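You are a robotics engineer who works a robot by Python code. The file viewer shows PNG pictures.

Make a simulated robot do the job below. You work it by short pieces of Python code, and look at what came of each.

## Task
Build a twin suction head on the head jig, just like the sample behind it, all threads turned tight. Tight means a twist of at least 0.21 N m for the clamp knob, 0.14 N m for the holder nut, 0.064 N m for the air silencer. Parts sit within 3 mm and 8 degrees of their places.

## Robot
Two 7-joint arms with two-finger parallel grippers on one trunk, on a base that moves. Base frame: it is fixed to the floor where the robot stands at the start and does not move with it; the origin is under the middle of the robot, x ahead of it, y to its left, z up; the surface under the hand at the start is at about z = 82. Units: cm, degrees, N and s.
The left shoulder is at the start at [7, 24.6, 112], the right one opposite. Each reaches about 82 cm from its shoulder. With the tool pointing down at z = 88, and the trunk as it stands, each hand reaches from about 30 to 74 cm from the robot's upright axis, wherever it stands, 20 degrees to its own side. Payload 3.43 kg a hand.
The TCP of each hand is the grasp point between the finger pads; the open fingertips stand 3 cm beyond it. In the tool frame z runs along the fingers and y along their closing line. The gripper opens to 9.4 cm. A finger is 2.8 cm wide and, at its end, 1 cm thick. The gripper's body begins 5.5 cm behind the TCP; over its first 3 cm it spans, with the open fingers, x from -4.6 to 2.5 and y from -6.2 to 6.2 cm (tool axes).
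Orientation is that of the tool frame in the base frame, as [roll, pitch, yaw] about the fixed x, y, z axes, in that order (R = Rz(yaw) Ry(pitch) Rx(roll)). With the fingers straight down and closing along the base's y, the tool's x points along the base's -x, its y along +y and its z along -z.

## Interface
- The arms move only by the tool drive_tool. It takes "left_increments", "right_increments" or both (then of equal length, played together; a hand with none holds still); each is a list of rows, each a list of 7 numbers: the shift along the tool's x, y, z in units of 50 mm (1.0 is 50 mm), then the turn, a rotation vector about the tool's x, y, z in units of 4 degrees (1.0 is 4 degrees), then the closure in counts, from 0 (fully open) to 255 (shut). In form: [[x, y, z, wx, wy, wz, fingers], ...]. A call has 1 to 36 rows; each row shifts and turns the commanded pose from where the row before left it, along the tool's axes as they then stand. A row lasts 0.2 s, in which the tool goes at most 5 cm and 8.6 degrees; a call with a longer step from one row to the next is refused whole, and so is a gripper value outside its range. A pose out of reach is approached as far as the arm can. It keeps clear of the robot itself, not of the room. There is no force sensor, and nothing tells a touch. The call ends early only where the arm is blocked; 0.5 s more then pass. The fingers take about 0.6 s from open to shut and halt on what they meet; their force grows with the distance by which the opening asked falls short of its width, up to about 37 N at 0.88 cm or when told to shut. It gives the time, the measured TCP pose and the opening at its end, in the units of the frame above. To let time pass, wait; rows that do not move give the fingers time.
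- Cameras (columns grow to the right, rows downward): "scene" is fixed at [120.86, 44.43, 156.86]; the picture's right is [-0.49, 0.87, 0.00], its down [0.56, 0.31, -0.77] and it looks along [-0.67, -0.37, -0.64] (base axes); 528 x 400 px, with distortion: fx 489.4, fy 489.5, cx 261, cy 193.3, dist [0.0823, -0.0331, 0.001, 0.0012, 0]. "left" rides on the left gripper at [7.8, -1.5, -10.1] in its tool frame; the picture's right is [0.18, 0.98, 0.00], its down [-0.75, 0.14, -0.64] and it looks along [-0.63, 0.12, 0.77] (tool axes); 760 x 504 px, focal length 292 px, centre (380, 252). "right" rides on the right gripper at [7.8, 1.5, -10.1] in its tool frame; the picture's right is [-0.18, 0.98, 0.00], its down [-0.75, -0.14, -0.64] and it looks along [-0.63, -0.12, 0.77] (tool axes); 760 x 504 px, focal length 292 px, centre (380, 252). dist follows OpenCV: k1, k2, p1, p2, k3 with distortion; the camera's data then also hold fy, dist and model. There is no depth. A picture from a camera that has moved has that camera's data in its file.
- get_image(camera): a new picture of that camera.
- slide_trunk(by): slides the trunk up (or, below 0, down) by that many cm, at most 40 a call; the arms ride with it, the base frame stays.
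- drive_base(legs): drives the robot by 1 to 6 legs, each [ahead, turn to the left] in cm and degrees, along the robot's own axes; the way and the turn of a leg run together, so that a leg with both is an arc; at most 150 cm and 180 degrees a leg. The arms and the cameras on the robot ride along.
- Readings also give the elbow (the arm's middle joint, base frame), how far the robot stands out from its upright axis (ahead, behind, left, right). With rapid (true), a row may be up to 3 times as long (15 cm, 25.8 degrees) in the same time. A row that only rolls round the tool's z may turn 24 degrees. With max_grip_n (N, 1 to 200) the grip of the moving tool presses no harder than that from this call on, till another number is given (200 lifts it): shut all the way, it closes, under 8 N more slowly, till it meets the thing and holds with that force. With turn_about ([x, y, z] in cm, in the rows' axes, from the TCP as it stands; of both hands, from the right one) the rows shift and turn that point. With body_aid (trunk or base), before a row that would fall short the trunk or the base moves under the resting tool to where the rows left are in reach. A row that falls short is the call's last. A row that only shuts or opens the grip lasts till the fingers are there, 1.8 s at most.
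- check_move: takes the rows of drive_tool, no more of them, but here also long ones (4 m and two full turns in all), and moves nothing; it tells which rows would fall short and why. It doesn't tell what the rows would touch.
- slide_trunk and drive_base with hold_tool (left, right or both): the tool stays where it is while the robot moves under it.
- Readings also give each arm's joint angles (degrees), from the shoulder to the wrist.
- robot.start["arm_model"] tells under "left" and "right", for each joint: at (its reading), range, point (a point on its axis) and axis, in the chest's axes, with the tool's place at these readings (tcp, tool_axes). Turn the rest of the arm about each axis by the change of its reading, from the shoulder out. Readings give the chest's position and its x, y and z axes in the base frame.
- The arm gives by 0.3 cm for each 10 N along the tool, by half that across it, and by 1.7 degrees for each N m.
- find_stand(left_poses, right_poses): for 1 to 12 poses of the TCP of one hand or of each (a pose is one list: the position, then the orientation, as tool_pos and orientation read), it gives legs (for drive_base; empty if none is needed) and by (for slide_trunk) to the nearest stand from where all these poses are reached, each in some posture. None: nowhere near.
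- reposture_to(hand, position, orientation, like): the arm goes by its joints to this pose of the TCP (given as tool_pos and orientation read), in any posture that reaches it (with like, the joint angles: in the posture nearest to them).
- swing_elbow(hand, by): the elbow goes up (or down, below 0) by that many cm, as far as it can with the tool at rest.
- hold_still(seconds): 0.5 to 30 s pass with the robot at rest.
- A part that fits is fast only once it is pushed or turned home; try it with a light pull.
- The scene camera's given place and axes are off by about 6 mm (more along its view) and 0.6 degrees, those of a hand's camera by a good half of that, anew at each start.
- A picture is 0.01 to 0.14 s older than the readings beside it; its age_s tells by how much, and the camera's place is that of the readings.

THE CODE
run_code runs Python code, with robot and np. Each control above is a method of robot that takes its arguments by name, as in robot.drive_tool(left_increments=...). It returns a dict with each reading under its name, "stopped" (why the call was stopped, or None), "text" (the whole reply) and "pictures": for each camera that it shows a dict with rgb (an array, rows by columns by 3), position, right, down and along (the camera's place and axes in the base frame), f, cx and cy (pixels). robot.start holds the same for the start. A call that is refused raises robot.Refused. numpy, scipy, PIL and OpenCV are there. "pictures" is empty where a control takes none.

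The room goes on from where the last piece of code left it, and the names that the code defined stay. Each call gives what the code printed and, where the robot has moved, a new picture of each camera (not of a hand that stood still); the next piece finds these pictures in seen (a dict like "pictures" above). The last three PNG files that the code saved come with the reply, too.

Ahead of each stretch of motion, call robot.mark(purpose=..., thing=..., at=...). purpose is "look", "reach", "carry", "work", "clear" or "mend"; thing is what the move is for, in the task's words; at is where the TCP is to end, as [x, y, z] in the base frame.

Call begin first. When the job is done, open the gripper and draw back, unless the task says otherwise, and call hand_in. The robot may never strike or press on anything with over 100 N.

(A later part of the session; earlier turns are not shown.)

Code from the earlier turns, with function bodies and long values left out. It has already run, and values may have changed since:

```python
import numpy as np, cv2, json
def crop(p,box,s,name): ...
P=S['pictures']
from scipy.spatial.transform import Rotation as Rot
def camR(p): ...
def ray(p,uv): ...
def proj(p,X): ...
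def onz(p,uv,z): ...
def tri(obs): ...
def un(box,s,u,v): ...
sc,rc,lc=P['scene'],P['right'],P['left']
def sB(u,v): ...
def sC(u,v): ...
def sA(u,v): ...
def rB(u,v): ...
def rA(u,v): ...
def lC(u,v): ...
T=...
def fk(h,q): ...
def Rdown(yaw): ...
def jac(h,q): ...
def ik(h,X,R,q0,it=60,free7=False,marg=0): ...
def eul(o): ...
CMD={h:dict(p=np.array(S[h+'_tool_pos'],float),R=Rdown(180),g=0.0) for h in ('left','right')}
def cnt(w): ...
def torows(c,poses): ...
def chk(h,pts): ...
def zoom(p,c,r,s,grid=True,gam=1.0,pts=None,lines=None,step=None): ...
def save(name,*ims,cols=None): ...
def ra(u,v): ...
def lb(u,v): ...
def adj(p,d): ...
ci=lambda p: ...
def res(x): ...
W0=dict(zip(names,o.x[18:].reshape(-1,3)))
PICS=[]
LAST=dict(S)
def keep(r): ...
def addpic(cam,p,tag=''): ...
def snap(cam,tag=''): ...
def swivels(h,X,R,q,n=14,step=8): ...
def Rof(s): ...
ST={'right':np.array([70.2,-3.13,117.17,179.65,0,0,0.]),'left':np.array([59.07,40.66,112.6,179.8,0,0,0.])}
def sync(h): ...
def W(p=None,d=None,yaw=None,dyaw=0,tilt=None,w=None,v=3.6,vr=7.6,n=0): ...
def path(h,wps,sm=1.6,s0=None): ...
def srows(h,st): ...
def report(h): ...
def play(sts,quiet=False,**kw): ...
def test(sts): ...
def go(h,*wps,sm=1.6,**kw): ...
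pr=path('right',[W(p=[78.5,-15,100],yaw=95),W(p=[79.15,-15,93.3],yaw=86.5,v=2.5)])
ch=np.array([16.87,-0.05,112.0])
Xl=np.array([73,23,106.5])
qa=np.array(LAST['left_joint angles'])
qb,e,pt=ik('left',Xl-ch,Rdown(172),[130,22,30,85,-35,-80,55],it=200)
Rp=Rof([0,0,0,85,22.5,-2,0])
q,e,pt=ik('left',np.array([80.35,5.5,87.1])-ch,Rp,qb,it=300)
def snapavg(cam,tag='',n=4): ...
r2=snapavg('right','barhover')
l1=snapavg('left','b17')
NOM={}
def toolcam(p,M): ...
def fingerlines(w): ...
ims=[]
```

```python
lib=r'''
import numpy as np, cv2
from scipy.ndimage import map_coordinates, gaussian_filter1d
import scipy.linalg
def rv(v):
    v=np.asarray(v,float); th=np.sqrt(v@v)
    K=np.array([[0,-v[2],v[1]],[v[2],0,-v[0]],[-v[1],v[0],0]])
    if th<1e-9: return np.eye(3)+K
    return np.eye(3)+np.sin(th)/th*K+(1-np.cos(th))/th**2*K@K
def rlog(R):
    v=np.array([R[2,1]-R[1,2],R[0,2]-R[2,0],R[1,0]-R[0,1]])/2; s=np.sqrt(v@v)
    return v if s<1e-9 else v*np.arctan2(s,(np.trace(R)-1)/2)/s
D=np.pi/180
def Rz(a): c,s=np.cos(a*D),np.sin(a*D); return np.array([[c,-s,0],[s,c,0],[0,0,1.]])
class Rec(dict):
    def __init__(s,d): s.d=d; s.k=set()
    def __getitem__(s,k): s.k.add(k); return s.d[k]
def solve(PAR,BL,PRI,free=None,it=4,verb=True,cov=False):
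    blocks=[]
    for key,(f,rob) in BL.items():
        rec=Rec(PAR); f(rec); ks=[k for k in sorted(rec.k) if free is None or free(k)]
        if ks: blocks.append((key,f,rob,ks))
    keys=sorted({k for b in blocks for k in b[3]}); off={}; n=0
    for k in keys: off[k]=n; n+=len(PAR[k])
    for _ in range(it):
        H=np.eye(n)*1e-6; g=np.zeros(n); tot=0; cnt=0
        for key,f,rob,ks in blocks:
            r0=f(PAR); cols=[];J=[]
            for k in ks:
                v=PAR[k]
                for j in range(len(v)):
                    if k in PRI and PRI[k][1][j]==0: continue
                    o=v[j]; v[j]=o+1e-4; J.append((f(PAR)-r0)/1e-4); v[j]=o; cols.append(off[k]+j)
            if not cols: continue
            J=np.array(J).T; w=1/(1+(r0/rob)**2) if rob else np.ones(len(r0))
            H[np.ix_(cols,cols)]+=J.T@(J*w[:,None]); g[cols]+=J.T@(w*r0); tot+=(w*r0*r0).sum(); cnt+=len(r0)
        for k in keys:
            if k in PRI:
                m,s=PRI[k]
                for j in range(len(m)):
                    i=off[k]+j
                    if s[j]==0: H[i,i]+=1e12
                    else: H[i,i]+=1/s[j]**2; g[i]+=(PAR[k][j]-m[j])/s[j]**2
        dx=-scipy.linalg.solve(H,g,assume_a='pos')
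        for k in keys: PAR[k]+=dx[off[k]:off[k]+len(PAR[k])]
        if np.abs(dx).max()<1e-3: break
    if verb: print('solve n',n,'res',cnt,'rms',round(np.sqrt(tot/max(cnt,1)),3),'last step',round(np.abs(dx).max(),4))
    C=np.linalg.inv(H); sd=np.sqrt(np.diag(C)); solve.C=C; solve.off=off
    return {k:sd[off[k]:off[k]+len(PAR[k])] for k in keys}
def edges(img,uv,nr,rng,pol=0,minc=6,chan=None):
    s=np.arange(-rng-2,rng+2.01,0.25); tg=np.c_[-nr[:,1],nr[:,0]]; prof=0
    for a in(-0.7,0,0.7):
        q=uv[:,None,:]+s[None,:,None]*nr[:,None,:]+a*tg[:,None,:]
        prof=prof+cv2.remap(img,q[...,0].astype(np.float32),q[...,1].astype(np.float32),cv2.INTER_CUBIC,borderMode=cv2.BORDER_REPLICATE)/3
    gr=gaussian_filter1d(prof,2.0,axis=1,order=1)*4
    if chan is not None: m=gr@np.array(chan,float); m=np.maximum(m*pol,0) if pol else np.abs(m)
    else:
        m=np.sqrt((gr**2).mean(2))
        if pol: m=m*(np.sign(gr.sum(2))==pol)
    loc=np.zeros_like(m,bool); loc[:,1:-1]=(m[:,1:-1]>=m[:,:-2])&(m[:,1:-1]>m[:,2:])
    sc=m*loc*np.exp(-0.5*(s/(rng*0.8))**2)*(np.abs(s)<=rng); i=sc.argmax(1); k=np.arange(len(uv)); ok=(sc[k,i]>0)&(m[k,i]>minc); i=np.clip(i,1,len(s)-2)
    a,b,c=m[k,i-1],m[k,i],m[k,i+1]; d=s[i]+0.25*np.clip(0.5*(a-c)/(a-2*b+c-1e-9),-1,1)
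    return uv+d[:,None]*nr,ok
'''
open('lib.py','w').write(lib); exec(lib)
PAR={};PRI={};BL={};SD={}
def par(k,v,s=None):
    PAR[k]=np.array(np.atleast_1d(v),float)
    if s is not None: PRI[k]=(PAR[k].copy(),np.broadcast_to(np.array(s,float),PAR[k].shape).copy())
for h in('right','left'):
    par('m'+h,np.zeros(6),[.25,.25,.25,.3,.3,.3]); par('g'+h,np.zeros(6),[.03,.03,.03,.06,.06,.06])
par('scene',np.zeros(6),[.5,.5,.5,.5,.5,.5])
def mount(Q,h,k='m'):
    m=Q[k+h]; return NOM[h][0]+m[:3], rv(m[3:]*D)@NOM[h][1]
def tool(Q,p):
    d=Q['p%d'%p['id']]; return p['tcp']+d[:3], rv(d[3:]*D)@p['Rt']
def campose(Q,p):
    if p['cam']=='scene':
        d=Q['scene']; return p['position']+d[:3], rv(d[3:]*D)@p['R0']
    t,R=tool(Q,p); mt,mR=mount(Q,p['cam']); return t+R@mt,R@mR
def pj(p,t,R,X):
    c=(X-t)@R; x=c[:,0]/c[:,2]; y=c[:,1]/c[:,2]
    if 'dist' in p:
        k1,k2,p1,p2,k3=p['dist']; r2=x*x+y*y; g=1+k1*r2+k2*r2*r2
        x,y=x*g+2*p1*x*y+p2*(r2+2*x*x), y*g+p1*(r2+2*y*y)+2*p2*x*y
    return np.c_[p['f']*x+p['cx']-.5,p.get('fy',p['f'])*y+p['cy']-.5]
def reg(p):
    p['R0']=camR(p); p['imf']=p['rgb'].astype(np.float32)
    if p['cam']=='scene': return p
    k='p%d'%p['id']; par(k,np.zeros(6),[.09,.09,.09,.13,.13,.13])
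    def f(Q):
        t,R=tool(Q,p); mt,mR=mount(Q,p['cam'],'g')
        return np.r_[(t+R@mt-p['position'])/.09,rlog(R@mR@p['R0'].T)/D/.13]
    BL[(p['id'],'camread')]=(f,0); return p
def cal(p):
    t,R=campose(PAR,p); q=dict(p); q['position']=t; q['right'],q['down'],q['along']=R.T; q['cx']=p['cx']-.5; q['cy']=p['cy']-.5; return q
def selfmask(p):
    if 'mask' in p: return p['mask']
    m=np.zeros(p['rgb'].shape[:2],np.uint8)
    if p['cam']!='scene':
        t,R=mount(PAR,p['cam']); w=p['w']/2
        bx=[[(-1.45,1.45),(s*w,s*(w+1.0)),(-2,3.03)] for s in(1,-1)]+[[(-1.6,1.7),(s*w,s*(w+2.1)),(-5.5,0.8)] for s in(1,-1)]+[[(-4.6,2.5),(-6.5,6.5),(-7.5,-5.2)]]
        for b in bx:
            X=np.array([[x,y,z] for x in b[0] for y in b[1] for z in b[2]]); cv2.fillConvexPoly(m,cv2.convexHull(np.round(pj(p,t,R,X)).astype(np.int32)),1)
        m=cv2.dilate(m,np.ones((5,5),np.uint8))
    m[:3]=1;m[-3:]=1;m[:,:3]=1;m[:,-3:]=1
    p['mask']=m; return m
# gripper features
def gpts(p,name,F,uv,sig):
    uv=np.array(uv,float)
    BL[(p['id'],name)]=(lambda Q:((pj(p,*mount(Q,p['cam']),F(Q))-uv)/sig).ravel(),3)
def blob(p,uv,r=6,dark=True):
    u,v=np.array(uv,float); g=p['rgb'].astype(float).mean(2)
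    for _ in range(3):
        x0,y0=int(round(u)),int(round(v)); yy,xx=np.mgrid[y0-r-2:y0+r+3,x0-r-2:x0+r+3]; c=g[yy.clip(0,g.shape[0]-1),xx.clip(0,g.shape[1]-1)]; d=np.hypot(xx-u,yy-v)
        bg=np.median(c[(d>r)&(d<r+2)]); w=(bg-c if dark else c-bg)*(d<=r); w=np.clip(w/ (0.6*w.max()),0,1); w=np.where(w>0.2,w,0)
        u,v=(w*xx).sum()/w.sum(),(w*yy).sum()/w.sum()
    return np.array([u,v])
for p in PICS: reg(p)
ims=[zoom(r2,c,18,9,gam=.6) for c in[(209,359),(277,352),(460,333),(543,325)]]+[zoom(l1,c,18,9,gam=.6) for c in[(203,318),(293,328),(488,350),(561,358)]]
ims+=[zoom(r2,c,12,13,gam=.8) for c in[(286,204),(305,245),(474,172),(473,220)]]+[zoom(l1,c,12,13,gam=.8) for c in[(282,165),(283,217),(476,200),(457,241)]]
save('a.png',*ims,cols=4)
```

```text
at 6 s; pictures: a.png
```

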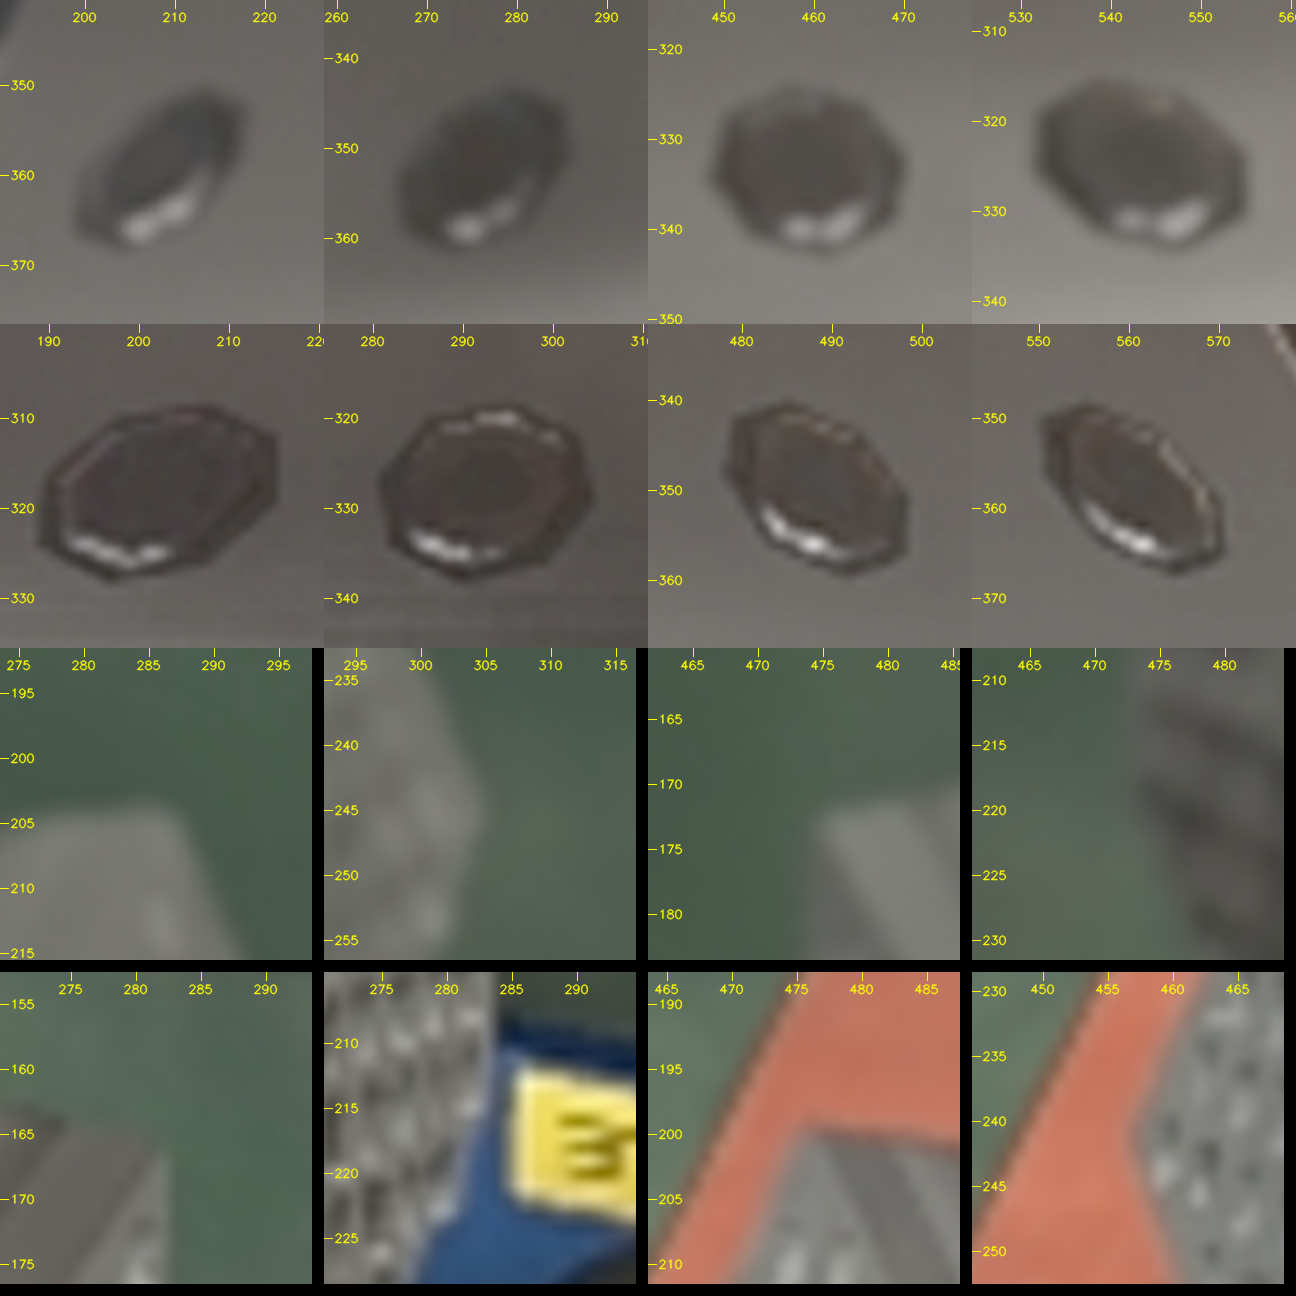

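```python
lib2=r'''
VIS={}
def WORLD(Q,p): return np.zeros(3),np.eye(3)
def TOOL(Q,p): return tool(Q,p)
def fr(k):
    def f(Q,p):
        v=Q[k]; R=Rz(v[3]) if len(v)>3 else np.eye(3)
        if len(v)>4: R=rv(np.r_[v[4:6],0]*D)@R
        return v[:3],R
    return f
FLIP=np.diag([1.,-1,-1])
def held(k):
    # pose in the tool frame; object z is up when the tool points down
    def f(Q,p):
        v=Q[k]; t,R=tool(Q,p); Ro=FLIP@(Rz(v[3]) if len(v)>3 else np.eye(3))
        if len(v)>4: Ro=rv(np.r_[v[4:6],0]*D)@Ro
        return t+R@v[:3],R@Ro
    return f
def circ(G,a0=-180,a1=180,n=24):
    # G(Q)->(x,y,z,r); angles counted from the direction to the camera
    a=np.radians(np.linspace(a0,a1,n+1)); a=(a[1:]+a[:-1])/2
    def F(Q,c):
        x,y,z,r=G(Q); b=a+np.arctan2(c[1]-y,c[0]-x)
        return np.c_[x+r*np.cos(b),y+r*np.sin(b),np.full(n,z)],np.array([x,y,z])
    return F
def seg(G,n=12,t0=.06,t1=.94):
    t=np.linspace(t0,t1,n)[:,None]
    def F(Q,c):
        A,B,I=[np.array(v,float) for v in G(Q)]; return A+(B-A)*t,I
    return F
def sil(G,side,n=6):
    # G(Q)->(x,y,z0,z1,r)
    def F(Q,c):
        x,y,z0,z1,r=G(Q); d=np.hypot(c[0]-x,c[1]-y); b=np.arctan2(c[1]-y,c[0]-x)+side*np.arccos(min(r/d,.999))
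        return np.c_[np.full(n,x+r*np.cos(b)),np.full(n,y+r*np.sin(b)),np.linspace(z0,z1,n)],np.array([x,y,(z0+z1)/2])
    return F
def evalc(Q,p,FR,F):
    t,R=campose(Q,p); o,Ro=FR(Q,p); tl=Ro.T@(t-o); X,I=F(Q,tl); return tl,Ro.T@R,X,I
def obs(p,name,FR,F,rng=3,pol=0,chan=None,sig=.5,minc=4,mask=True,excl=None):
    tl,Rl,X,I=evalc(PAR,p,FR,F); key=(p['id'],name); BL.pop(key,None); VIS.pop(key,None)
    front=((X-tl)@Rl)[:,2]>2
    uv=pj(p,tl,Rl,X); tg=np.gradient(uv,axis=0); tg/=np.linalg.norm(tg,axis=1)[:,None]+1e-12; nr=np.c_[tg[:,1],-tg[:,0]]
    if np.sum(nr*(uv-pj(p,tl,Rl,I[None])))<0: nr=-nr
    H,Wd=p['rgb'].shape[:2]; ins=front&(uv[:,0]>3)&(uv[:,0]<Wd-4)&(uv[:,1]>3)&(uv[:,1]<H-4)
    if mask: ins[ins]=selfmask(p)[np.round(uv[ins,1]).astype(int),np.round(uv[ins,0]).astype(int)]==0
    if 'excl' in p and mask: ins[ins]=p['excl'][np.round(uv[ins,1]).astype(int),np.round(uv[ins,0]).astype(int)]==0
    if excl is not None: ins&=~excl(uv)
    if ins.sum()<2: return 0
    idx=np.where(ins)[0]; e,ok=edges(p['imf'],uv[idx],nr[idx],rng,pol,minc,chan); idx=idx[ok]; e=e[ok]; n=nr[idx]
    if len(idx)<2: return 0
    def f(Q):
        tl,Rl,X,I=evalc(Q,p,FR,F); return ((pj(p,tl,Rl,X[idx])-e)*n).sum(1)/sig
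    BL[key]=(f,1.5); VIS[key]=(FR,F,e); return len(idx)
def pobs(p,name,FR,G,uv,sig=.5):
    uv=np.array(uv,float); F=lambda Q,c:(np.array(G(Q),float)[None],np.zeros(3))
    def f(Q):
        tl,Rl,X,I=evalc(Q,p,FR,F); return (pj(p,tl,Rl,X)[0]-uv)/sig
    BL[(p['id'],name)]=(f,3); VIS[(p['id'],name)]=(FR,F,uv[None])
def curve(p,FR,F):
    tl,Rl,X,I=evalc(PAR,p,FR,F); return pj(p,tl,Rl,X)
def show(p,c,r,s,gam=1,extra=[],model=True):
    ln=[];pt=[]
    for (i,n),(FR,F,e) in VIS.items():
        if i==p['id']:
            pt+=list(e)
            if model: ln.append(curve(p,FR,F))
    o=zoom(p,c,r,s,gam=gam,lines=ln+list(extra)); x0,y0,s=zoom.last
    for u,v in pt: cv2.circle(o,(int(((u-x0+.5)*s-.5)*16),int(((v-y0+.5)*s-.5)*16)),20,(0,255,255),-1,cv2.LINE_AA,4)
    return o
def drop(p,pre=''):
    for k in [k for k in BL if k[0]==p['id'] and k[1].startswith(pre) and k[1] not in('camread','cmd')]: BL.pop(k); VIS.pop(k,None)
def resid(p,pre=''):
    print(p['id'],p['tag'],{k[1]:(round(float(np.median(f(PAR))),1),round(float(np.std(f(PAR))),1),len(f(PAR))) for k,(f,_) in BL.items() if k[0]==p['id'] and k[1].startswith(pre)})
def w2p(p,X): 
    o=pj(p,*campose(PAR,p),np.atleast_2d(np.array(X,float))); return o[0] if len(o)==1 else o
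def o2w(FR,X,p=None): t,R=FR(PAR,p); return t+R@np.array(X,float)
'''
open('lib2.py','w').write(lib2); exec(lib2)
# gripper features
par('fing',[1.4,3.0,0.0],[.06,.04,.03])
par('screw',[2.0,-5.8,1.9,3.6],[1,1,1,1])
tc=toolcam(r2,NOM['right'])
def scr(Q):
    x,z,a,b=Q['screw']; return np.array([[x,-b,z],[x,-a,z],[x,a,z],[x,b,z]])
gpts(r2,'screws',scr,[(208.4,359.4),(276.4,352.2),(459.4,333.5),(543.4,325)],.4)
gpts(l1,'screws',scr,[(202.1,318.2),(292.7,328.1),(488.3,349.8),(560.3,358)],.4)
def tips(Q):
    a,z,y=Q['fing']; y=y+4.7; return np.array([[a,-y,z],[-a,-y,z],[a,y,z],[-a,y,z]])
gpts(r2,'tips',tips,[(286.8,203.7),(305,245),(474.3,172),(473,220)],.8)
gpts(l1,'tips',tips,[(282.5,165.3),(283.3,215.5),(475.3,199.2),(456.5,241)],.8)
solve(PAR,BL,PRI)
def fingobs(p,rng=2,w=None):
    w=(w or p['w'])/2
    for s in(1,-1):
        def G(Q,k,s=s):
            a,z,y=Q['fing']; y=s*(y+w); I=[0,y+s*.5,z-1]
            return [([a,y,z],[-a,y,z],I),([a,y,z],[a,y+s*.45,z],I),([-a,y,z],[-a,y,z-1.2],I)][k]
        for k,n in((0,12),(1,4),(2,5)): obs(p,'fing%d%d'%(s,k),TOOL,seg(lambda Q,k=k,G=G:G(Q,k),n,.15,.85),rng,mask=False)
for p in(r2,l1): fingobs(p,w=9.4)
SD.update(solve(PAR,BL,PRI))
for k in('mright','mleft','fing','screw'): print(k,PAR[k],SD[k])
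resid(r2);resid(l1)
# jig: origin on the cylinder's top at the stud
par('jig',[55.34,4.40,86.7,-3.5])
par('jigG',[5.0,6.0,-3.8,3.1],[1,1,1,1])      # plate half x, half y, plate top z, cylinder radius
par('stud',[0.4,4.9,2.0,0.25,2.8],[.1,.5,.1,.1,.5]) # r, height, dowel offset, dowel r, dowel height
JIG=fr('jig')
def jigm(top=True,pins=True):
    M={}
    for k,(a,b) in enumerate([((-1,-1),(-1,1)),((-1,1),(1,1)),((1,1),(1,-1)),((1,-1),(-1,-1))]):
        M['jigE%d'%k]=seg(lambda Q,a=a,b=b:([a[0]*Q['jigG'][0],a[1]*Q['jigG'][1],Q['jigG'][2]],[b[0]*Q['jigG'][0],b[1]*Q['jigG'][1],Q['jigG'][2]],[0,0,Q['jigG'][2]]),14)
    if top: M['jigC']=circ(lambda Q:(0,0,0,Q['jigG'][3]),n=40)
    if pins:
        for s in(1,-1):
            M['stud%d'%s]=sil(lambda Q:(0,0,.3,Q['stud'][1]-.4,Q['stud'][0]),s,10); M['dowel%d'%s]=sil(lambda Q:(0,-Q['stud'][2],.3,Q['stud'][4]-.3,Q['stud'][3]),s,6)
    return M
sc1=addpic('scene',dict(P['scene']),'s0'); reg(sc1)
ims=[]
for p,r,s in((PICS[1],60,6),(PICS[2],72,5),(sc1,40,9)):
    ims.append(zoom(p,w2p(p,[55.3,4.4,85]),r,s,lines=[curve(p,JIG,F) for F in jigm().values()]))
save('a.png',*ims,cols=2)
```

```text
solve n 73 res 74 rms 0.398 last step 0.0004
solve n 73 res 154 rms 0.466 last step 0.0003
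mright [ 0.29  -0.039  0.048  0.18   0.006 -0.063] [0.063 0.033 0.084 0.089 0.2   0.093]
mleft [-0.149  0.163  0.22   0.162  0.133 -0.031] [0.061 0.031 0.083 0.083 0.199 0.088]
fing [1.365 2.994 0.009] [0.01  0.039 0.026]
screw [ 2.365 -6.294  2.131  3.887] [0.074 0.077 0.029 0.052]
6 barhover {'camread': (0.3, 0.3, 6), 'screws': (-0.0, 0.2, 8), 'tips': (-0.2, 0.3, 8), 'fing10': (-0.5, 0.8, 9), 'fing11': (0.2, 0.1, 4), 'fing12': (1.4, 1.5, 5), 'fing-10': (-0.1, 0.2, 12), 'fing-11': (-0.2, 0.4, 4), 'fing-12': (-0.0, 0.2, 5)}
7 b17 {'camread': (0.2, 0.4, 6), 'screws': (0.1, 0.3, 8), 'tips': (-0.1, 0.5, 8), 'fing10': (-0.0, 0.1, 12), 'fing11': (0.2, 0.4, 4), 'fing12': (0.2, 0.2, 5), 'fing-10': (-0.0, 1.1, 12), 'fing-11': (-0.1, 0.4, 3), 'fing-12': (-0.5, 0.8, 5)}
at 6 s; pictures: a.png
```

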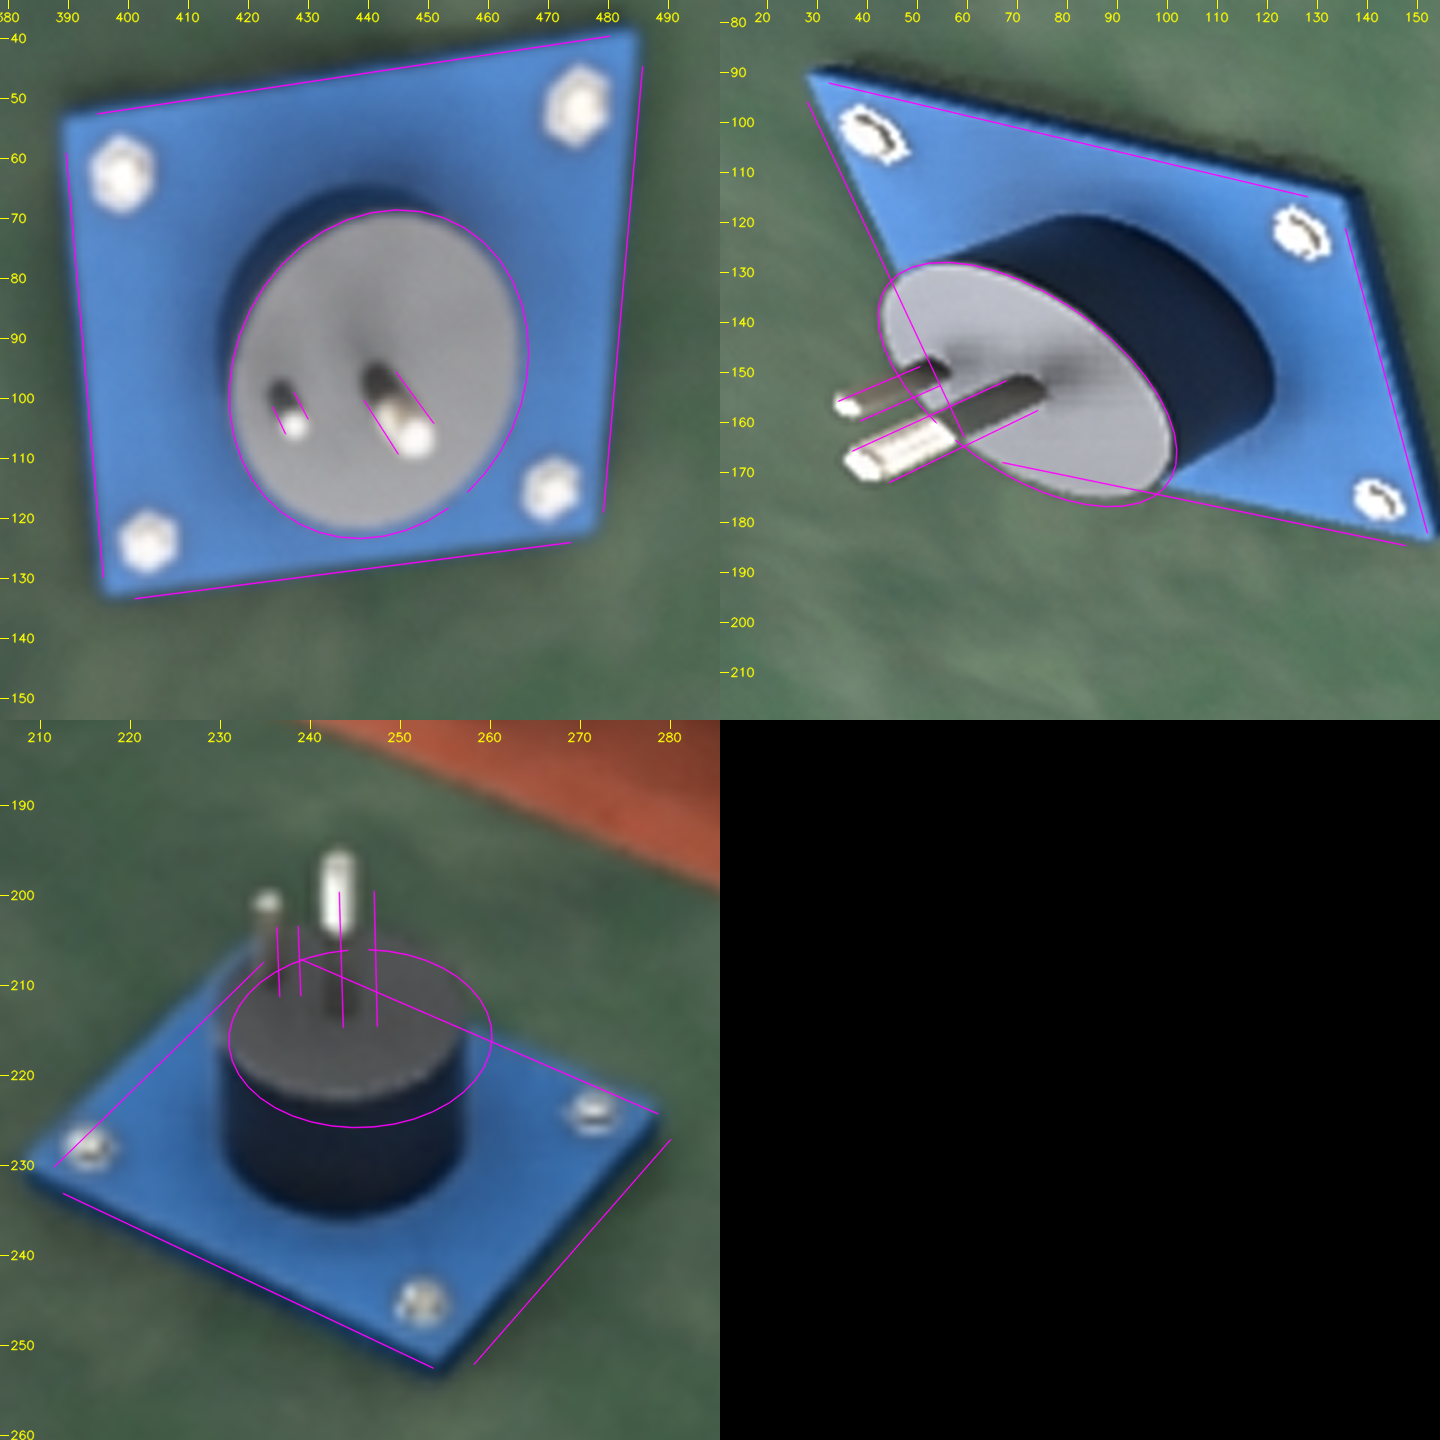

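```python
r0,l0,r1=PICS[1],PICS[2],PICS[3]
PAR['scene'][:]=[0.017,-0.09,0.019,0.56,-0.018,-0.068]
for k in [k for k in BL if k[0] in(4,5)]: BL.pop(k)
mp={id(sc):sc1,id(rc):r0,id(lc):l0}
for n in ['or1','or2','gr1','gr2','washer','knob','nut1','nut2','blue1','blue2','bush2','j1','j2','j3','j4']:
    par('w_'+n,W0[n])
    for p,uv in T[n]: pobs(mp[id(p)],'pt'+n,WORLD,lambda Q,n=n:Q['w_'+n],uv,.6)
for n,p,uv in [('knob',r1,(42,39)),('nut1',l1,(419.3,8.5)),('nut2',l1,(469,31.5)),('blue1',l1,(398,75.5)),('blue2',l1,(456,91.7)),('bush2',l1,(315.8,58.5))]:
    pobs(p,'pt'+n,WORLD,lambda Q,n=n:Q['w_'+n],uv,.6)
solve(PAR,BL,PRI)
# trays: top faces, common height
par('tz',82.8); par('trayR',[54.3,-30.35,-3.5,10.9,14.85]); par('trayL',[58.4,39.25,-3.5,10.95,14.9]); par('trayB',[79.4,-9.5,-3.5,4.5,21.5])
def trayfr(k): return lambda Q,p:(np.array([Q[k][0],Q[k][1],Q['tz'][0]]),Rz(Q[k][2]))
def traym(k):
    M={}
    for i,(a,b) in enumerate([((-1,-1),(-1,1)),((-1,1),(1,1)),((1,1),(1,-1)),((1,-1),(-1,-1))]):
        M[k+'%d'%i]=seg(lambda Q,a=a,b=b:([a[0]*Q[k][3],a[1]*Q[k][4],0],[b[0]*Q[k][3],b[1]*Q[k][4],0],[0,0,0]),24,.03,.97)
    return M
print([onz(cal(r1),uv,82.8) for uv in[(202.5,146),(509,104)]],onz(cal(sc1),(198.5,356.5),82.8),onz(cal(sc1),(20,249.5),82.8))
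par('bar0',[79.16,-14.97,85.63,-3.5,0,0],[9,9,9,9,.3,.3])
par('barG',[2.9,14.5,1.6,12.0,6.7,0.4],[.3,.5,.5,.3,.5,.1]) # half width, half length, thickness, post y, post height, post r
par('hC',[0.42]); par('hD',[2.0,0.3]); par('hS',[-1.6,6.0,0.36]); par('hO',[1.6,4.0,0.36]); par('hG',[1.6,8.0,0.42])
HOLES={'hC':lambda Q:(0,0,0,Q['hC'][0]),'hD':lambda Q:(0,-Q['hD'][0],0,Q['hD'][1])}
for k in('hS','hO','hG'):
    for s,t in((1,'L'),(-1,'R')): HOLES[k+t]=lambda Q,k=k,s=s:(Q[k][0],s*Q[k][1],0,Q[k][2])
def barm():
    M={}
    for i,(a,b) in enumerate([((-1,-1),(-1,1)),((-1,1),(1,1)),((1,1),(1,-1)),((1,-1),(-1,-1))]):
        M['barE%d'%i]=seg(lambda Q,a=a,b=b:([a[0]*Q['barG'][0],a[1]*Q['barG'][1],0],[b[0]*Q['barG'][0],b[1]*Q['barG'][1],0],[0,0,0]),30 if i%2==0 else 8,.03,.97)
    for k,G in HOLES.items(): M['bar'+k]=circ(G,n=16)
    for s,t in((1,'L'),(-1,'R')):
        for sd in(1,-1): M['barP%s%d'%(t,sd)]=sil(lambda Q,s=s:(0,s*Q['barG'][3],.3,Q['barG'][4]-1.6,Q['barG'][5]),sd,10)
    return M
BAR0=fr('bar0')
ims=[zoom(r2,(360,160),(130,160),3,lines=[curve(r2,BAR0,F) for k,F in barm().items() if 'E' not in k and 'PL' not in k]),zoom(r1,(355,160),(165,70),4,lines=[curve(r1,BAR0,F) for F in barm().values()]+[curve(r1,trayfr('trayB'),F) for F in traym('trayB').values()])]
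save('a.png',ims[0]);save('b.png',ims[1])
```

```text
solve n 112 res 218 rms 0.387 last step 0.0001
[array([ 73.037, -31.382,  82.8  ]), array([75.787, 14.067, 82.8  ])] [85.841 13.769 82.8  ] [ 83.201 -31.759  82.8  ]
at 6 s; pictures: a.png, b.png
```

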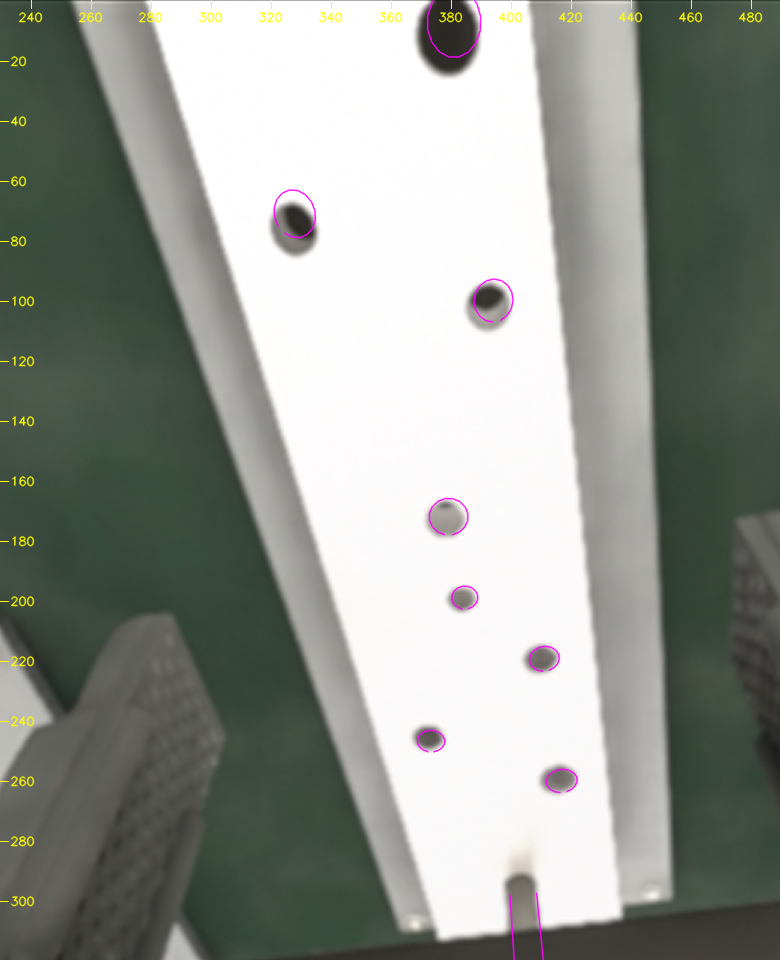

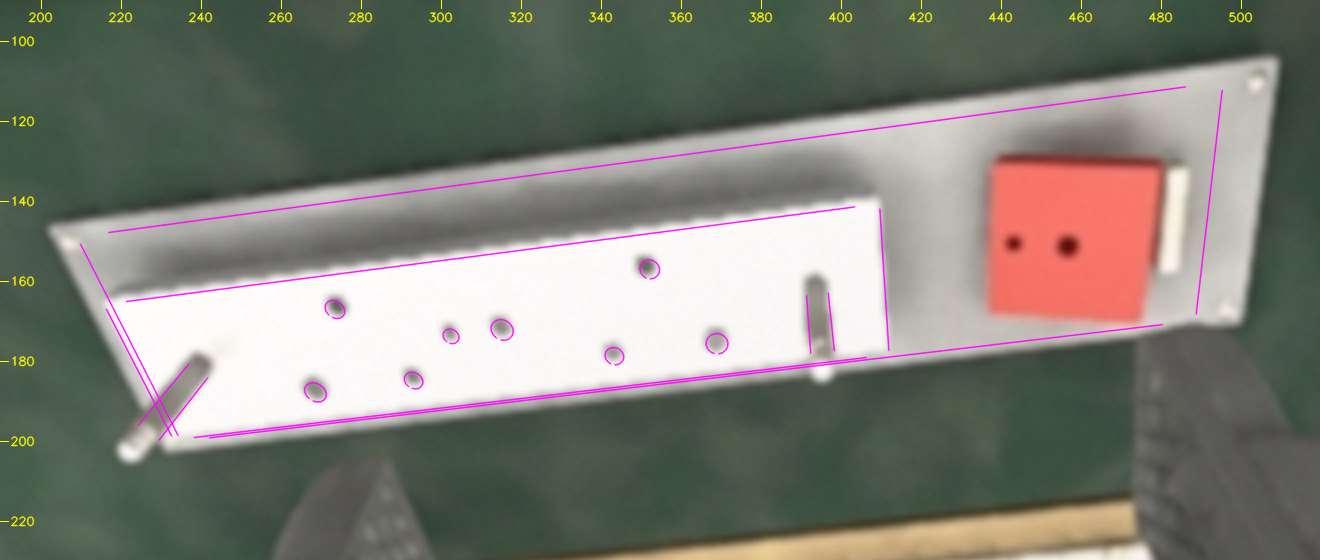

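```python
par('trayB',[79.45,-8.85,-3.45,5.0,22.8]); PAR['barG'][0]=3.0
for k,uv in dict(hGL=(379,11.5),hSL=(327.7,75.7),hOL=(392.3,101.7),hC=(378,172.3),hD=(383.7,199),hOR=(410,219),hSR=(372.5,245.5),hGR=(416,259)).items():
    pobs(r2,'tmp'+k,BAR0,lambda Q,k=k:HOLES[k](Q)[:3],uv)
for k in ['hC','hD','hSL','hSR','hOL','hOR','hGL','hGR']:
    for p,uv in T[k]: pobs(mp[id(p)],'pt'+k,BAR0,lambda Q,k=k:HOLES[k](Q)[:3],uv,.6)
for p,uv in T['postL']: pobs(mp[id(p)],'ptpost',BAR0,lambda Q:(0,Q['barG'][3],Q['barG'][4]),uv,1)
solve(PAR,BL,PRI)
par('red0',[80.38,6.35,85.08,-5,22.5,0]); par('redG',[3.0,3.0,1.0,0.45,0.33],[.2,.2,.2,.1,.1])
def redm():
    M={}
    for i,(a,b) in enumerate([((-1,-1),(-1,1)),((-1,1),(1,1)),((1,1),(1,-1)),((1,-1),(-1,-1))]):
        for z,t in((0,'T'),(1,'B')):
            M['red%s%d'%(t,i)]=seg(lambda Q,a=a,b=b,z=z:([a[0]*Q['redG'][0],a[1]*Q['redG'][1],-z*Q['redG'][2]],[b[0]*Q['redG'][0],b[1]*Q['redG'][1],-z*Q['redG'][2]],[0,0,-z*Q['redG'][2]]),14,.1,.9)
    M['redhC']=circ(lambda Q:(0,0,0,Q['redG'][3]),n=16); M['redhD']=circ(lambda Q:(0,-Q['hD'][0],0,Q['redG'][4]),n=16)
    return M
RED0=fr('red0')
def facing(p,FR,hx,hy):
    t=evalc(PAR,p,FR,lambda Q,c:(0,0))[0]; return [t[0]<-hx,t[1]>hy,t[0]>hx,t[1]<-hy]
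def redobs(p,FR,rng=3,holes=True,skip=()):
    fc=facing(p,FR,3,3); M=redm()
    for i in range(4):
        if 'T%d'%i not in skip: obs(p,'redT%d'%i,FR,M['redT%d'%i],rng if not fc[i] else min(rng,2),pol=-1,chan=None if fc[i] else (1,-.5,-.5))
        if fc[i] and 'B%d'%i not in skip: obs(p,'redB%d'%i,FR,M['redB%d'%i],rng,pol=-1,chan=(1,-.5,-.5))
    if holes:
        for k in('redhC','redhD'): obs(p,k,FR,M[k],min(rng,2),pol=1,sig=.6)
for n,c in dict(r1=(-1,-1),r2=(-1,1),r3=(1,1),r4=(1,-1)).items():
    for p,uv in T[n]: pobs(mp[id(p)],'tmp'+n,RED0,lambda Q,c=c:(c[0]*Q['redG'][0],c[1]*Q['redG'][1],0),uv,.6)
def barobs(p,FR,rng=2,holes=True,posts='',edges_=(0,1,2,3)):
    M=barm()
    for k,F in M.items():
        if k.startswith('barE') and int(k[4]) in edges_: obs(p,k,FR,F,rng,pol=-1,sig=.6)
        if k.startswith('barh') and (holes is True or (holes and k[3:] in holes)): obs(p,k,FR,F,rng,pol=1,sig=.5)
        if k.startswith('barP') and k[4] in posts: obs(p,k,FR,F,rng,sig=.6)
def trayobs(p,k,es=(0,1,2,3),rng=3):
    M=traym(k)
    for i in es: obs(p,k+'%d'%i,trayfr(k),M[k+'%d'%i],rng,pol=-1,sig=.7,minc=15)
def jigobs(p,rng=2,es=(0,1,2,3),top=True,pins=True):
    M=jigm()
    t,R=campose(PAR,p); a=np.linspace(0,6.28,24); r=PAR['jigG'][3]+.2
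    hull=cv2.convexHull(w2p(p,[o2w(JIG,[r*np.cos(b),r*np.sin(b),z]) for b in a for z in(0,-3.8)]).astype(np.float32))
    ex=lambda uv:np.array([cv2.pointPolygonTest(hull,(float(u),float(v)),False)>=0 for u,v in uv])
    for i in es: obs(p,'jigE%d'%i,JIG,M['jigE%d'%i],rng,pol=-1,chan=(0,0,1),sig=.5,excl=ex)
    if top: obs(p,'jigC',JIG,M['jigC'],rng,pol=-1,chan=(1,0,0),sig=.5)
    if pins:
        for k in M:
            if k[:3] in('stu','dow'): obs(p,k,JIG,M[k],min(rng,2),sig=.7)
solve(PAR,BL,PRI)
for it in range(3):
    rg=3 if it<2 else 2
    for p in(r0,l0): jigobs(p,rg,pins=p is l0)
    jigobs(sc1,rg,pins=False,top=False)
    for p,uv in T['stud']: pobs(mp[id(p)],'ptstud',JIG,lambda Q:(0,0,Q['stud'][1]),uv,.8)
    for p,uv in T['dowel']: pobs(mp[id(p)],'ptdow',JIG,lambda Q:(0,-Q['stud'][2],Q['stud'][4]),uv,.8)
    barobs(r2,BAR0,rg,edges_=(0,2)); barobs(r1,BAR0,2,edges_=(0,1,2),holes=True)
    for p in(sc1,r0,r1): redobs(p,RED0,2,holes=True)
    for p in(sc1,r0,r1): trayobs(p,'trayR',rng=rg)
    trayobs(r2,'trayR',(1,),rng=5)
    for p in(sc1,l0,l1,r0): trayobs(p,'trayL',rng=rg)
    trayobs(r1,'trayB',(0,1),rg); trayobs(r2,'trayB',(0,2),rg+1); trayobs(sc1,'trayB',(1,2),rg); trayobs(l1,'trayB',(0,1),rg); trayobs(r0,'trayB',(0,),rg); trayobs(l0,'trayB',(0,),rg)
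    if it==1:
        for p in PICS: drop(p,'tmp')
    SD.update(solve(PAR,BL,PRI))
def pp(*ks):
    for k in ks: print(k,PAR[k],'+-',SD.get(k))
pp('mright','mleft','scene','jig','jigG','stud','bar0','barG','hC','hD','hS','hO','hG','red0','redG','tz','trayR','trayL','trayB','p1','p2','p3','p6','p7')
for p in(sc1,r0,l0,r1,l1,r2): resid(p)
```

```text
solve n 136 res 280 rms 0.356 last step 0.0005
solve n 147 res 296 rms 0.375 last step 0.0127
solve n 176 res 1926 rms 0.375 last step 8.6503
solve n 176 res 1860 rms 0.361 last step 4.8456
solve n 176 res 1848 rms 0.362 last step 3.1843
mright [ 0.32  -0.048 -0.008  0.145  0.044 -0.107] +- [0.042 0.019 0.067 0.053 0.08  0.061]
mleft [-0.115  0.169  0.168  0.189  0.123  0.001] +- [0.04  0.018 0.067 0.052 0.083 0.059]
scene [0.087 0.152 0.017 0.449 0.014 0.003] +- [0.157 0.121 0.13  0.049 0.088 0.067]
jig [55.166  4.398 86.702 -3.285] +- [0.045 0.04  0.089 0.135]
jigG [ 4.991  6.009 -4.032  2.977] +- [0.011 0.012 0.022 0.008]
stud [0.376 4.697 2.003 0.27  2.558] +- [0.015 0.081 0.039 0.025 0.09 ]
bar0 [ 79.056 -15.041  85.384  -3.354   0.05   -0.072] +- [0.054 0.055 0.092 0.076 0.113 0.177]
barG [ 2.942 14.564  1.6   12.035  6.721  0.4  ] +- [0.009 0.041 0.5   0.125 0.172 0.1  ]
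hC [0.4] +- [0.008]
hD [2.01  0.287] +- [0.012 0.009]
hS [-1.6    5.912  0.378] +- [0.01  0.017 0.006]
hO [1.612 4.005 0.379] +- [0.01  0.013 0.006]
hG [1.612 8.019 0.468] +- [0.01  0.021 0.007]
red0 [80.288  6.345 84.744 -5.473 21.191 -1.535] +- [0.056 0.046 0.094 0.256 0.329 0.34 ]
redG [2.893 2.931 1.055 0.352 0.268] +- [0.011 0.011 0.027 0.016 0.016]
tz [82.507] +- [0.092]
trayR [ 54.09  -30.683  -3.344  11.04   15.085] +- [0.056 0.079 0.077 0.02  0.032]
trayL [58.237 39.353 -3.402 11.003 15.018] +- [0.058 0.051 0.078 0.02  0.024]
trayB [ 77.026 -49.907  -3.348   5.013  63.948] +- [ 1.606 27.129  0.078  0.021 27.179]
p1 [ 0.018 -0.031  0.176  0.057  0.048  0.026] +- [0.046 0.044 0.041 0.059 0.07  0.057]
p2 [ 0.011  0.035 -0.03   0.09  -0.088 -0.085] +- [0.05  0.051 0.045 0.058 0.072 0.063]
p3 [ 0.066 -0.053 -0.04  -0.038  0.061  0.021] +- [0.049 0.045 0.043 0.065 0.074 0.058]
p6 [-0.05   0.06  -0.1   -0.026 -0.049 -0.113] +- [0.056 0.049 0.046 0.084 0.081 0.062]
p7 [ 0.062 -0.15  -0.023  0.004 -0.062  0.044] +- [0.05  0.05  0.046 0.071 0.078 0.069]
8 s0 {'ptor1': (-0.1, 0.1, 2), 'ptor2': (-0.2, 0.1, 2), 'ptgr1': (-0.0, 0.0, 2), 'ptgr2': (0.1, 0.0, 2), 'ptwasher': (-0.3, 0.0, 2), 'ptknob': (-0.4, 0.2, 2), 'ptnut1': (0.2, 0.1, 2), 'ptnut2': (0.1, 0.2, 2), 'ptblue1': (0.0, 0.2, 2), 'ptblue2': (0.0, 0.1, 2), 'ptbush2': (0.2, 0.1, 2), 'ptj1': (0.1, 0.0, 2), 'ptj2': (0.0, 0.1, 2), 'ptj3': (0.1, 0.1, 2), 'pthC': (0.2, 0.2, 2), 'pthD': (0.0, 0.2, 2), 'pthSL': (0.1, 0.1, 2), 'pthSR': (0.3, 0.2, 2), 'pthOL': (0.1, 0.0, 2), 'pthOR': (0.2, 0.1, 2), 'pthGL': (0.4, 0.2, 2), 'pthGR': (0.4, 0.0, 2), 'ptpost': (0.1, 0.2, 2), 'ptstud': (-0.2, 0.1, 2), 'ptdow': (0.1, 0.0, 2), 'jigE0': (-0.3, 0.5, 6), 'jigE1': (-0.1, 0.1, 14), 'jigE2': (-0.2, 0.1, 14), 'jigE3': (0.1, 0.3, 14), 'redT0':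 (-0.3, 0.1, 14), 'redT1': (0.1, 0.1, 14), 'redB1': (-0.5, 0.3, 14), 'redT2': (0.0, 0.2, 14), 'redB2': (-0.3, 0.2, 14), 'redT3': (0.0, 0.1, 14), 'redhC': (-0.4, 0.3, 16), 'redhD': (-0.3, 0.2, 16), 'trayR0': (-0.0, 0.1, 24), 'trayR1': (0.1, 0.1, 24), 'trayR2': (0.1, 0.1, 24), 'trayR3': (0.1, 0.1, 23), 'trayL0': (-0.1, 0.1, 24), 'trayL1': (0.1, 0.1, 24), 'trayL2': (-0.1, 0.1, 24), 'trayL3': (0.1, 0.1, 24), 'trayB1': (0.0, 0.1, 18), 'trayB2': (-0.1, 0.1, 13)}
1 start {'camread': (0.2, 0.6, 6), 'ptor1': (0.0, 0.1, 2), 'ptor2': (0.0, 0.1, 2), 'ptgr1': (0.0, 0.0, 2), 'ptgr2': (-0.0, 0.0, 2), 'ptwasher': (0.0, 0.2, 2), 'ptknob': (0.2, 0.5, 2), 'ptj1': (0.1, 0.0, 2), 'ptj2': (0.2, 0.1, 2), 'ptj3': (-0.0, 0.1, 2), 'ptj4': (-0.1, 0.0, 2), 'pthC': (-0.1, 0.0, 2), 'pthD': (-0.2, 0.3, 2), 'pthSL': (-0.0, 0.0, 2), 'pthSR': (0.1, 0.1, 2), 'pthOL': (-0.2, 0.2, 2), 'pthOR': (0.0, 0.1, 2), 'pthGL': (0.1, 0.3, 2), 'pthGR': (0.1, 0.6, 2), 'ptpost': (0.1, 0.1, 2), 'ptstud': (-0.0, 0.0, 2), 'ptdow': (0.0, 0.2, 2), 'jigE0': (0.1, 0.2, 14), 'jigE1': (-0.2, 0.2, 14), 'jigE2': (-0.1, 0.2, 14), 'jigE3': (0.1, 0.2, 14), 'jigC': (-0.1, 0.3, 40), 'redT0': (-0.6, 0.1, 14), 'redB0': (0.2, 0.5, 12), 'redT1': (0.7, 1.8, 7), 'redB1': (0.2, 0.8, 10), 'redT2': (-0.1, 0.9, 14), 'redT3': (-0.0, 0.2, 14), 'redhC': (0.3, 0.1, 16), 'redhD': (-0.1, 0.2, 16), 'trayR0': (-0.0, 0.1, 24), 'trayR1': (-0.2, 0.2, 24), 'trayR2': (-0.2, 0.1, 24), 'trayR3': (0.0, 0.1, 24), 'trayL2': (-0.2, 0.1, 15), 'trayL3': (-0.2, 0.1, 20), 'trayB0': (-0.3, 0.1, 9)}
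2 start {'camread': (-0.0, 0.4, 6), 'ptnut1': (0.0, 0.3, 2), 'ptnut2': (0.1, 0.3, 2), 'ptblue1': (0.2, 0.2, 2), 'ptblue2': (0.3, 0.1, 2), 'ptbush2': (0.1, 0.3, 2), 'ptj1': (-0.1, 0.0, 2), 'ptj2': (-0.1, 0.1, 2), 'ptj4': (0.1, 0.0, 2), 'pthC': (0.2, 0.1, 2), 'pthD': (-0.3, 0.1, 2), 'pthSL': (0.0, 0.3, 2), 'pthOL': (0.2, 0.3, 2), 'pthGL': (0.1, 0.2, 2), 'ptstud': (0.3, 0.1, 2), 'ptdow': (0.5, 0.3, 2), 'jigE0': (0.1, 0.1, 14), 'jigE1': (0.1, 0.2, 14), 'jigE2': (0.2, 0.2, 9), 'jigE3': (0.1, 0.1, 7), 'jigC': (-0.1, 0.5, 37), 'stud1': (0.2, 0.8, 10), 'dowel1': (-0.1, 1.2, 3), 'stud-1': (-0.0, 0.2, 10), 'dowel-1': (-0.1, 1.0, 6), 'trayL0': (0.0, 0.1, 24), 'trayL1': (-0.0, 0.1, 24), 'trayL2': (-0.2, 0.2, 11), 'trayL3': (0.0, 0.2, 10), 'trayB0': (-0.0, 0.1, 6)}
3 b17 {'camread': (-0.2, 0.3, 6), 'ptknob': (-0.2, 0.1, 2), 'barE0': (-0.3, 0.3, 30), 'barE1': (-0.0, 0.4, 8), 'barE2': (-0.2, 0.3, 29), 'barhC': (0.8, 0.2, 16), 'barhD': (0.6, 0.3, 16), 'barhSL': (0.9, 0.2, 16), 'barhSR': (1.0, 0.4, 16), 'barhOL': (0.8, 0.1, 16), 'barhOR': (1.1, 0.1, 16), 'barhGL': (0.3, 0.3, 16), 'barhGR': (0.5, 0.2, 16), 'redT0': (-0.3, 0.1, 14), 'redB0': (1.3, 0.7, 14), 'redT1': (0.3, 1.0, 10), 'redB1': (-0.5, 0.6, 14), 'redT2': (0.3, 0.2, 13), 'redT3': (-0.0, 0.2, 14), 'redhC': (0.1, 0.1, 16), 'redhD': (0.2, 0.1, 16), 'trayR1': (-0.1, 0.1, 7), 'trayR2': (0.1, 0.1, 24), 'trayR3': (-0.1, 0.1, 11), 'trayB0': (-0.1, 0.1, 13), 'trayB1': (-0.1, 0.1, 23)}
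7 b17 {'camread': (0.1, 0.2, 6), 'screws': (0.2, 0.3, 8), 'tips': (-0.1, 0.5, 8), 'fing10': (0.0, 0.2, 12), 'fing11': (0.4, 0.4, 4), 'fing12': (0.2, 0.2, 5), 'fing-10': (0.0, 1.1, 12), 'fing-11': (-0.1, 0.4, 3), 'fing-12': (-0.5, 0.8, 5), 'ptnut1': (-0.1, 0.2, 2), 'ptnut2': (-0.0, 0.2, 2), 'ptblue1': (-0.1, 0.2, 2), 'ptblue2': (-0.2, 0.1, 2), 'ptbush2': (-0.2, 0.1, 2), 'trayL1': (-0.1, 0.1, 24), 'trayL2': (0.3, 0.1, 18), 'trayL3': (0.1, 0.1, 16), 'trayB0': (0.2, 0.1, 6), 'trayB1': (0.4, 0.2, 6)}
6 barhover {'camread': (0.4, 0.3, 6), 'screws': (-0.0, 0.2, 8), 'tips': (-0.2, 0.3, 8), 'fing10': (-0.5, 0.8, 9), 'fing11': (0.0, 0.1, 4), 'fing12': (1.5, 1.5, 5), 'fing-10': (-0.1, 0.2, 12), 'fing-11': (-0.3, 0.4, 4), 'fing-12': (-0.0, 0.2, 5), 'barE0': (0.1, 0.1, 23), 'barE2': (0.2, 0.2, 22), 'barhC': (-0.2, 0.2, 16), 'barhD': (-0.2, 0.2, 16), 'barhSL': (-0.9, 0.3, 16), 'barhSR': (0.3, 0.1, 16), 'barhOL': (-0.6, 0.2, 16), 'barhOR': (0.1, 0.2, 16), 'barhGL': (-0.8, 0.5, 12), 'barhGR': (-0.1, 0.2, 16), 'trayR1': (0.1, 0.1, 24), 'trayB0': (0.2, 0.1, 8), 'trayB2': (0.1, 0.1, 7)}
at 6 s; pictures: none, as the robot has not moved
```

```python
par('trayB',[79.35,-8.85,-3.35,5.0,22.8],[9,9,9,9,.01])
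for p,es in((r1,(0,1)),(r2,(0,2)),(sc1,(1,2)),(l1,(0,1)),(r0,(0,)),(l0,(0,))): trayobs(p,'trayB',es,3)
pobs(l0,'ptbc1',BAR0,lambda Q:(-Q['barG'][0],Q['barG'][1],0),lb(551,931),.6); pobs(l0,'ptbc1b',BAR0,lambda Q:(-Q['barG'][0],Q['barG'][1],-Q['barG'][2]),lb(580,903),.6)
pobs(l0,'ptbc2',BAR0,lambda Q:(Q['barG'][0],Q['barG'][1],0),lb(597,1048),.6); pobs(l0,'ptbc2b',BAR0,lambda Q:(Q['barG'][0],Q['barG'][1],-Q['barG'][2]),lb(622,1012),.6)
SD.update(solve(PAR,BL,PRI)); pp('barG','bar0')
def yawof(R): return np.degrees(np.arctan2(R[1,0],R[0,0]))
def offs(p):
    t,R=tool(PAR,p); return t-p['cp'], rlog(R@p['cR'].T)/D
print(offs(r2))
o,a=offs(r2); tgt=PAR['bar0'][:3]+[0,0,3-1.2]-o
print(tgt, 90+PAR['bar0'][3]-a[2])
robot.mark(purpose='reach',thing='bar of the suction head',at=list(tgt))
go('right',W(p=tgt+[0,0,2.5],yaw=90+PAR['bar0'][3]-a[2],w=7.4,v=2.2),W(p=tgt,v=1.5))
def grip(h,w,f=None):
    s=ST[h].copy(); s[6]=cnt(w); return play({h:s[None]},**({'max_grip_n':f} if f else {}))
r3=reg(snapavg('right','bar pre'))
grip('right',4.8)
r4=reg(snapavg('right','bar gripped'))
```

```text
solve n 176 res 1907 rms 0.366 last step 0.0864
barG [ 2.942 14.553  1.647 12.034  6.729  0.4  ] +- [0.009 0.037 0.092 0.125 0.172 0.1  ]
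bar0 [ 79.058 -15.043  85.377  -3.342   0.046  -0.075] +- [0.053 0.055 0.092 0.077 0.111 0.179]
(array([ 0.14 , -0.029,  0.022]), array([ 0.175, -0.177, -0.202]))
[ 78.918 -15.014  87.155] 86.8601735255091
t=7.6 right cmd [ 78.918 -15.014  87.155  86.86    0.      0.   ] err [ 0.272 -0.096 -0.015] rot [ 0.1  -0.01 -0.16] w 7.4 q [102.3, 18.9, 56.4, 63.3, 91.3, 82.7, -74.3] 
t=8.1 right cmd [ 78.918 -15.014  87.155  86.86    0.      0.   ] err [ 0.262 -0.066 -0.035] rot [ 0.11  0.09 -0.26] w 5.81 q [102.2, 18.8, 56.4, 63.2, 91.3, 82.8, -74.3]
at 8 s; pictures: scene, right
```

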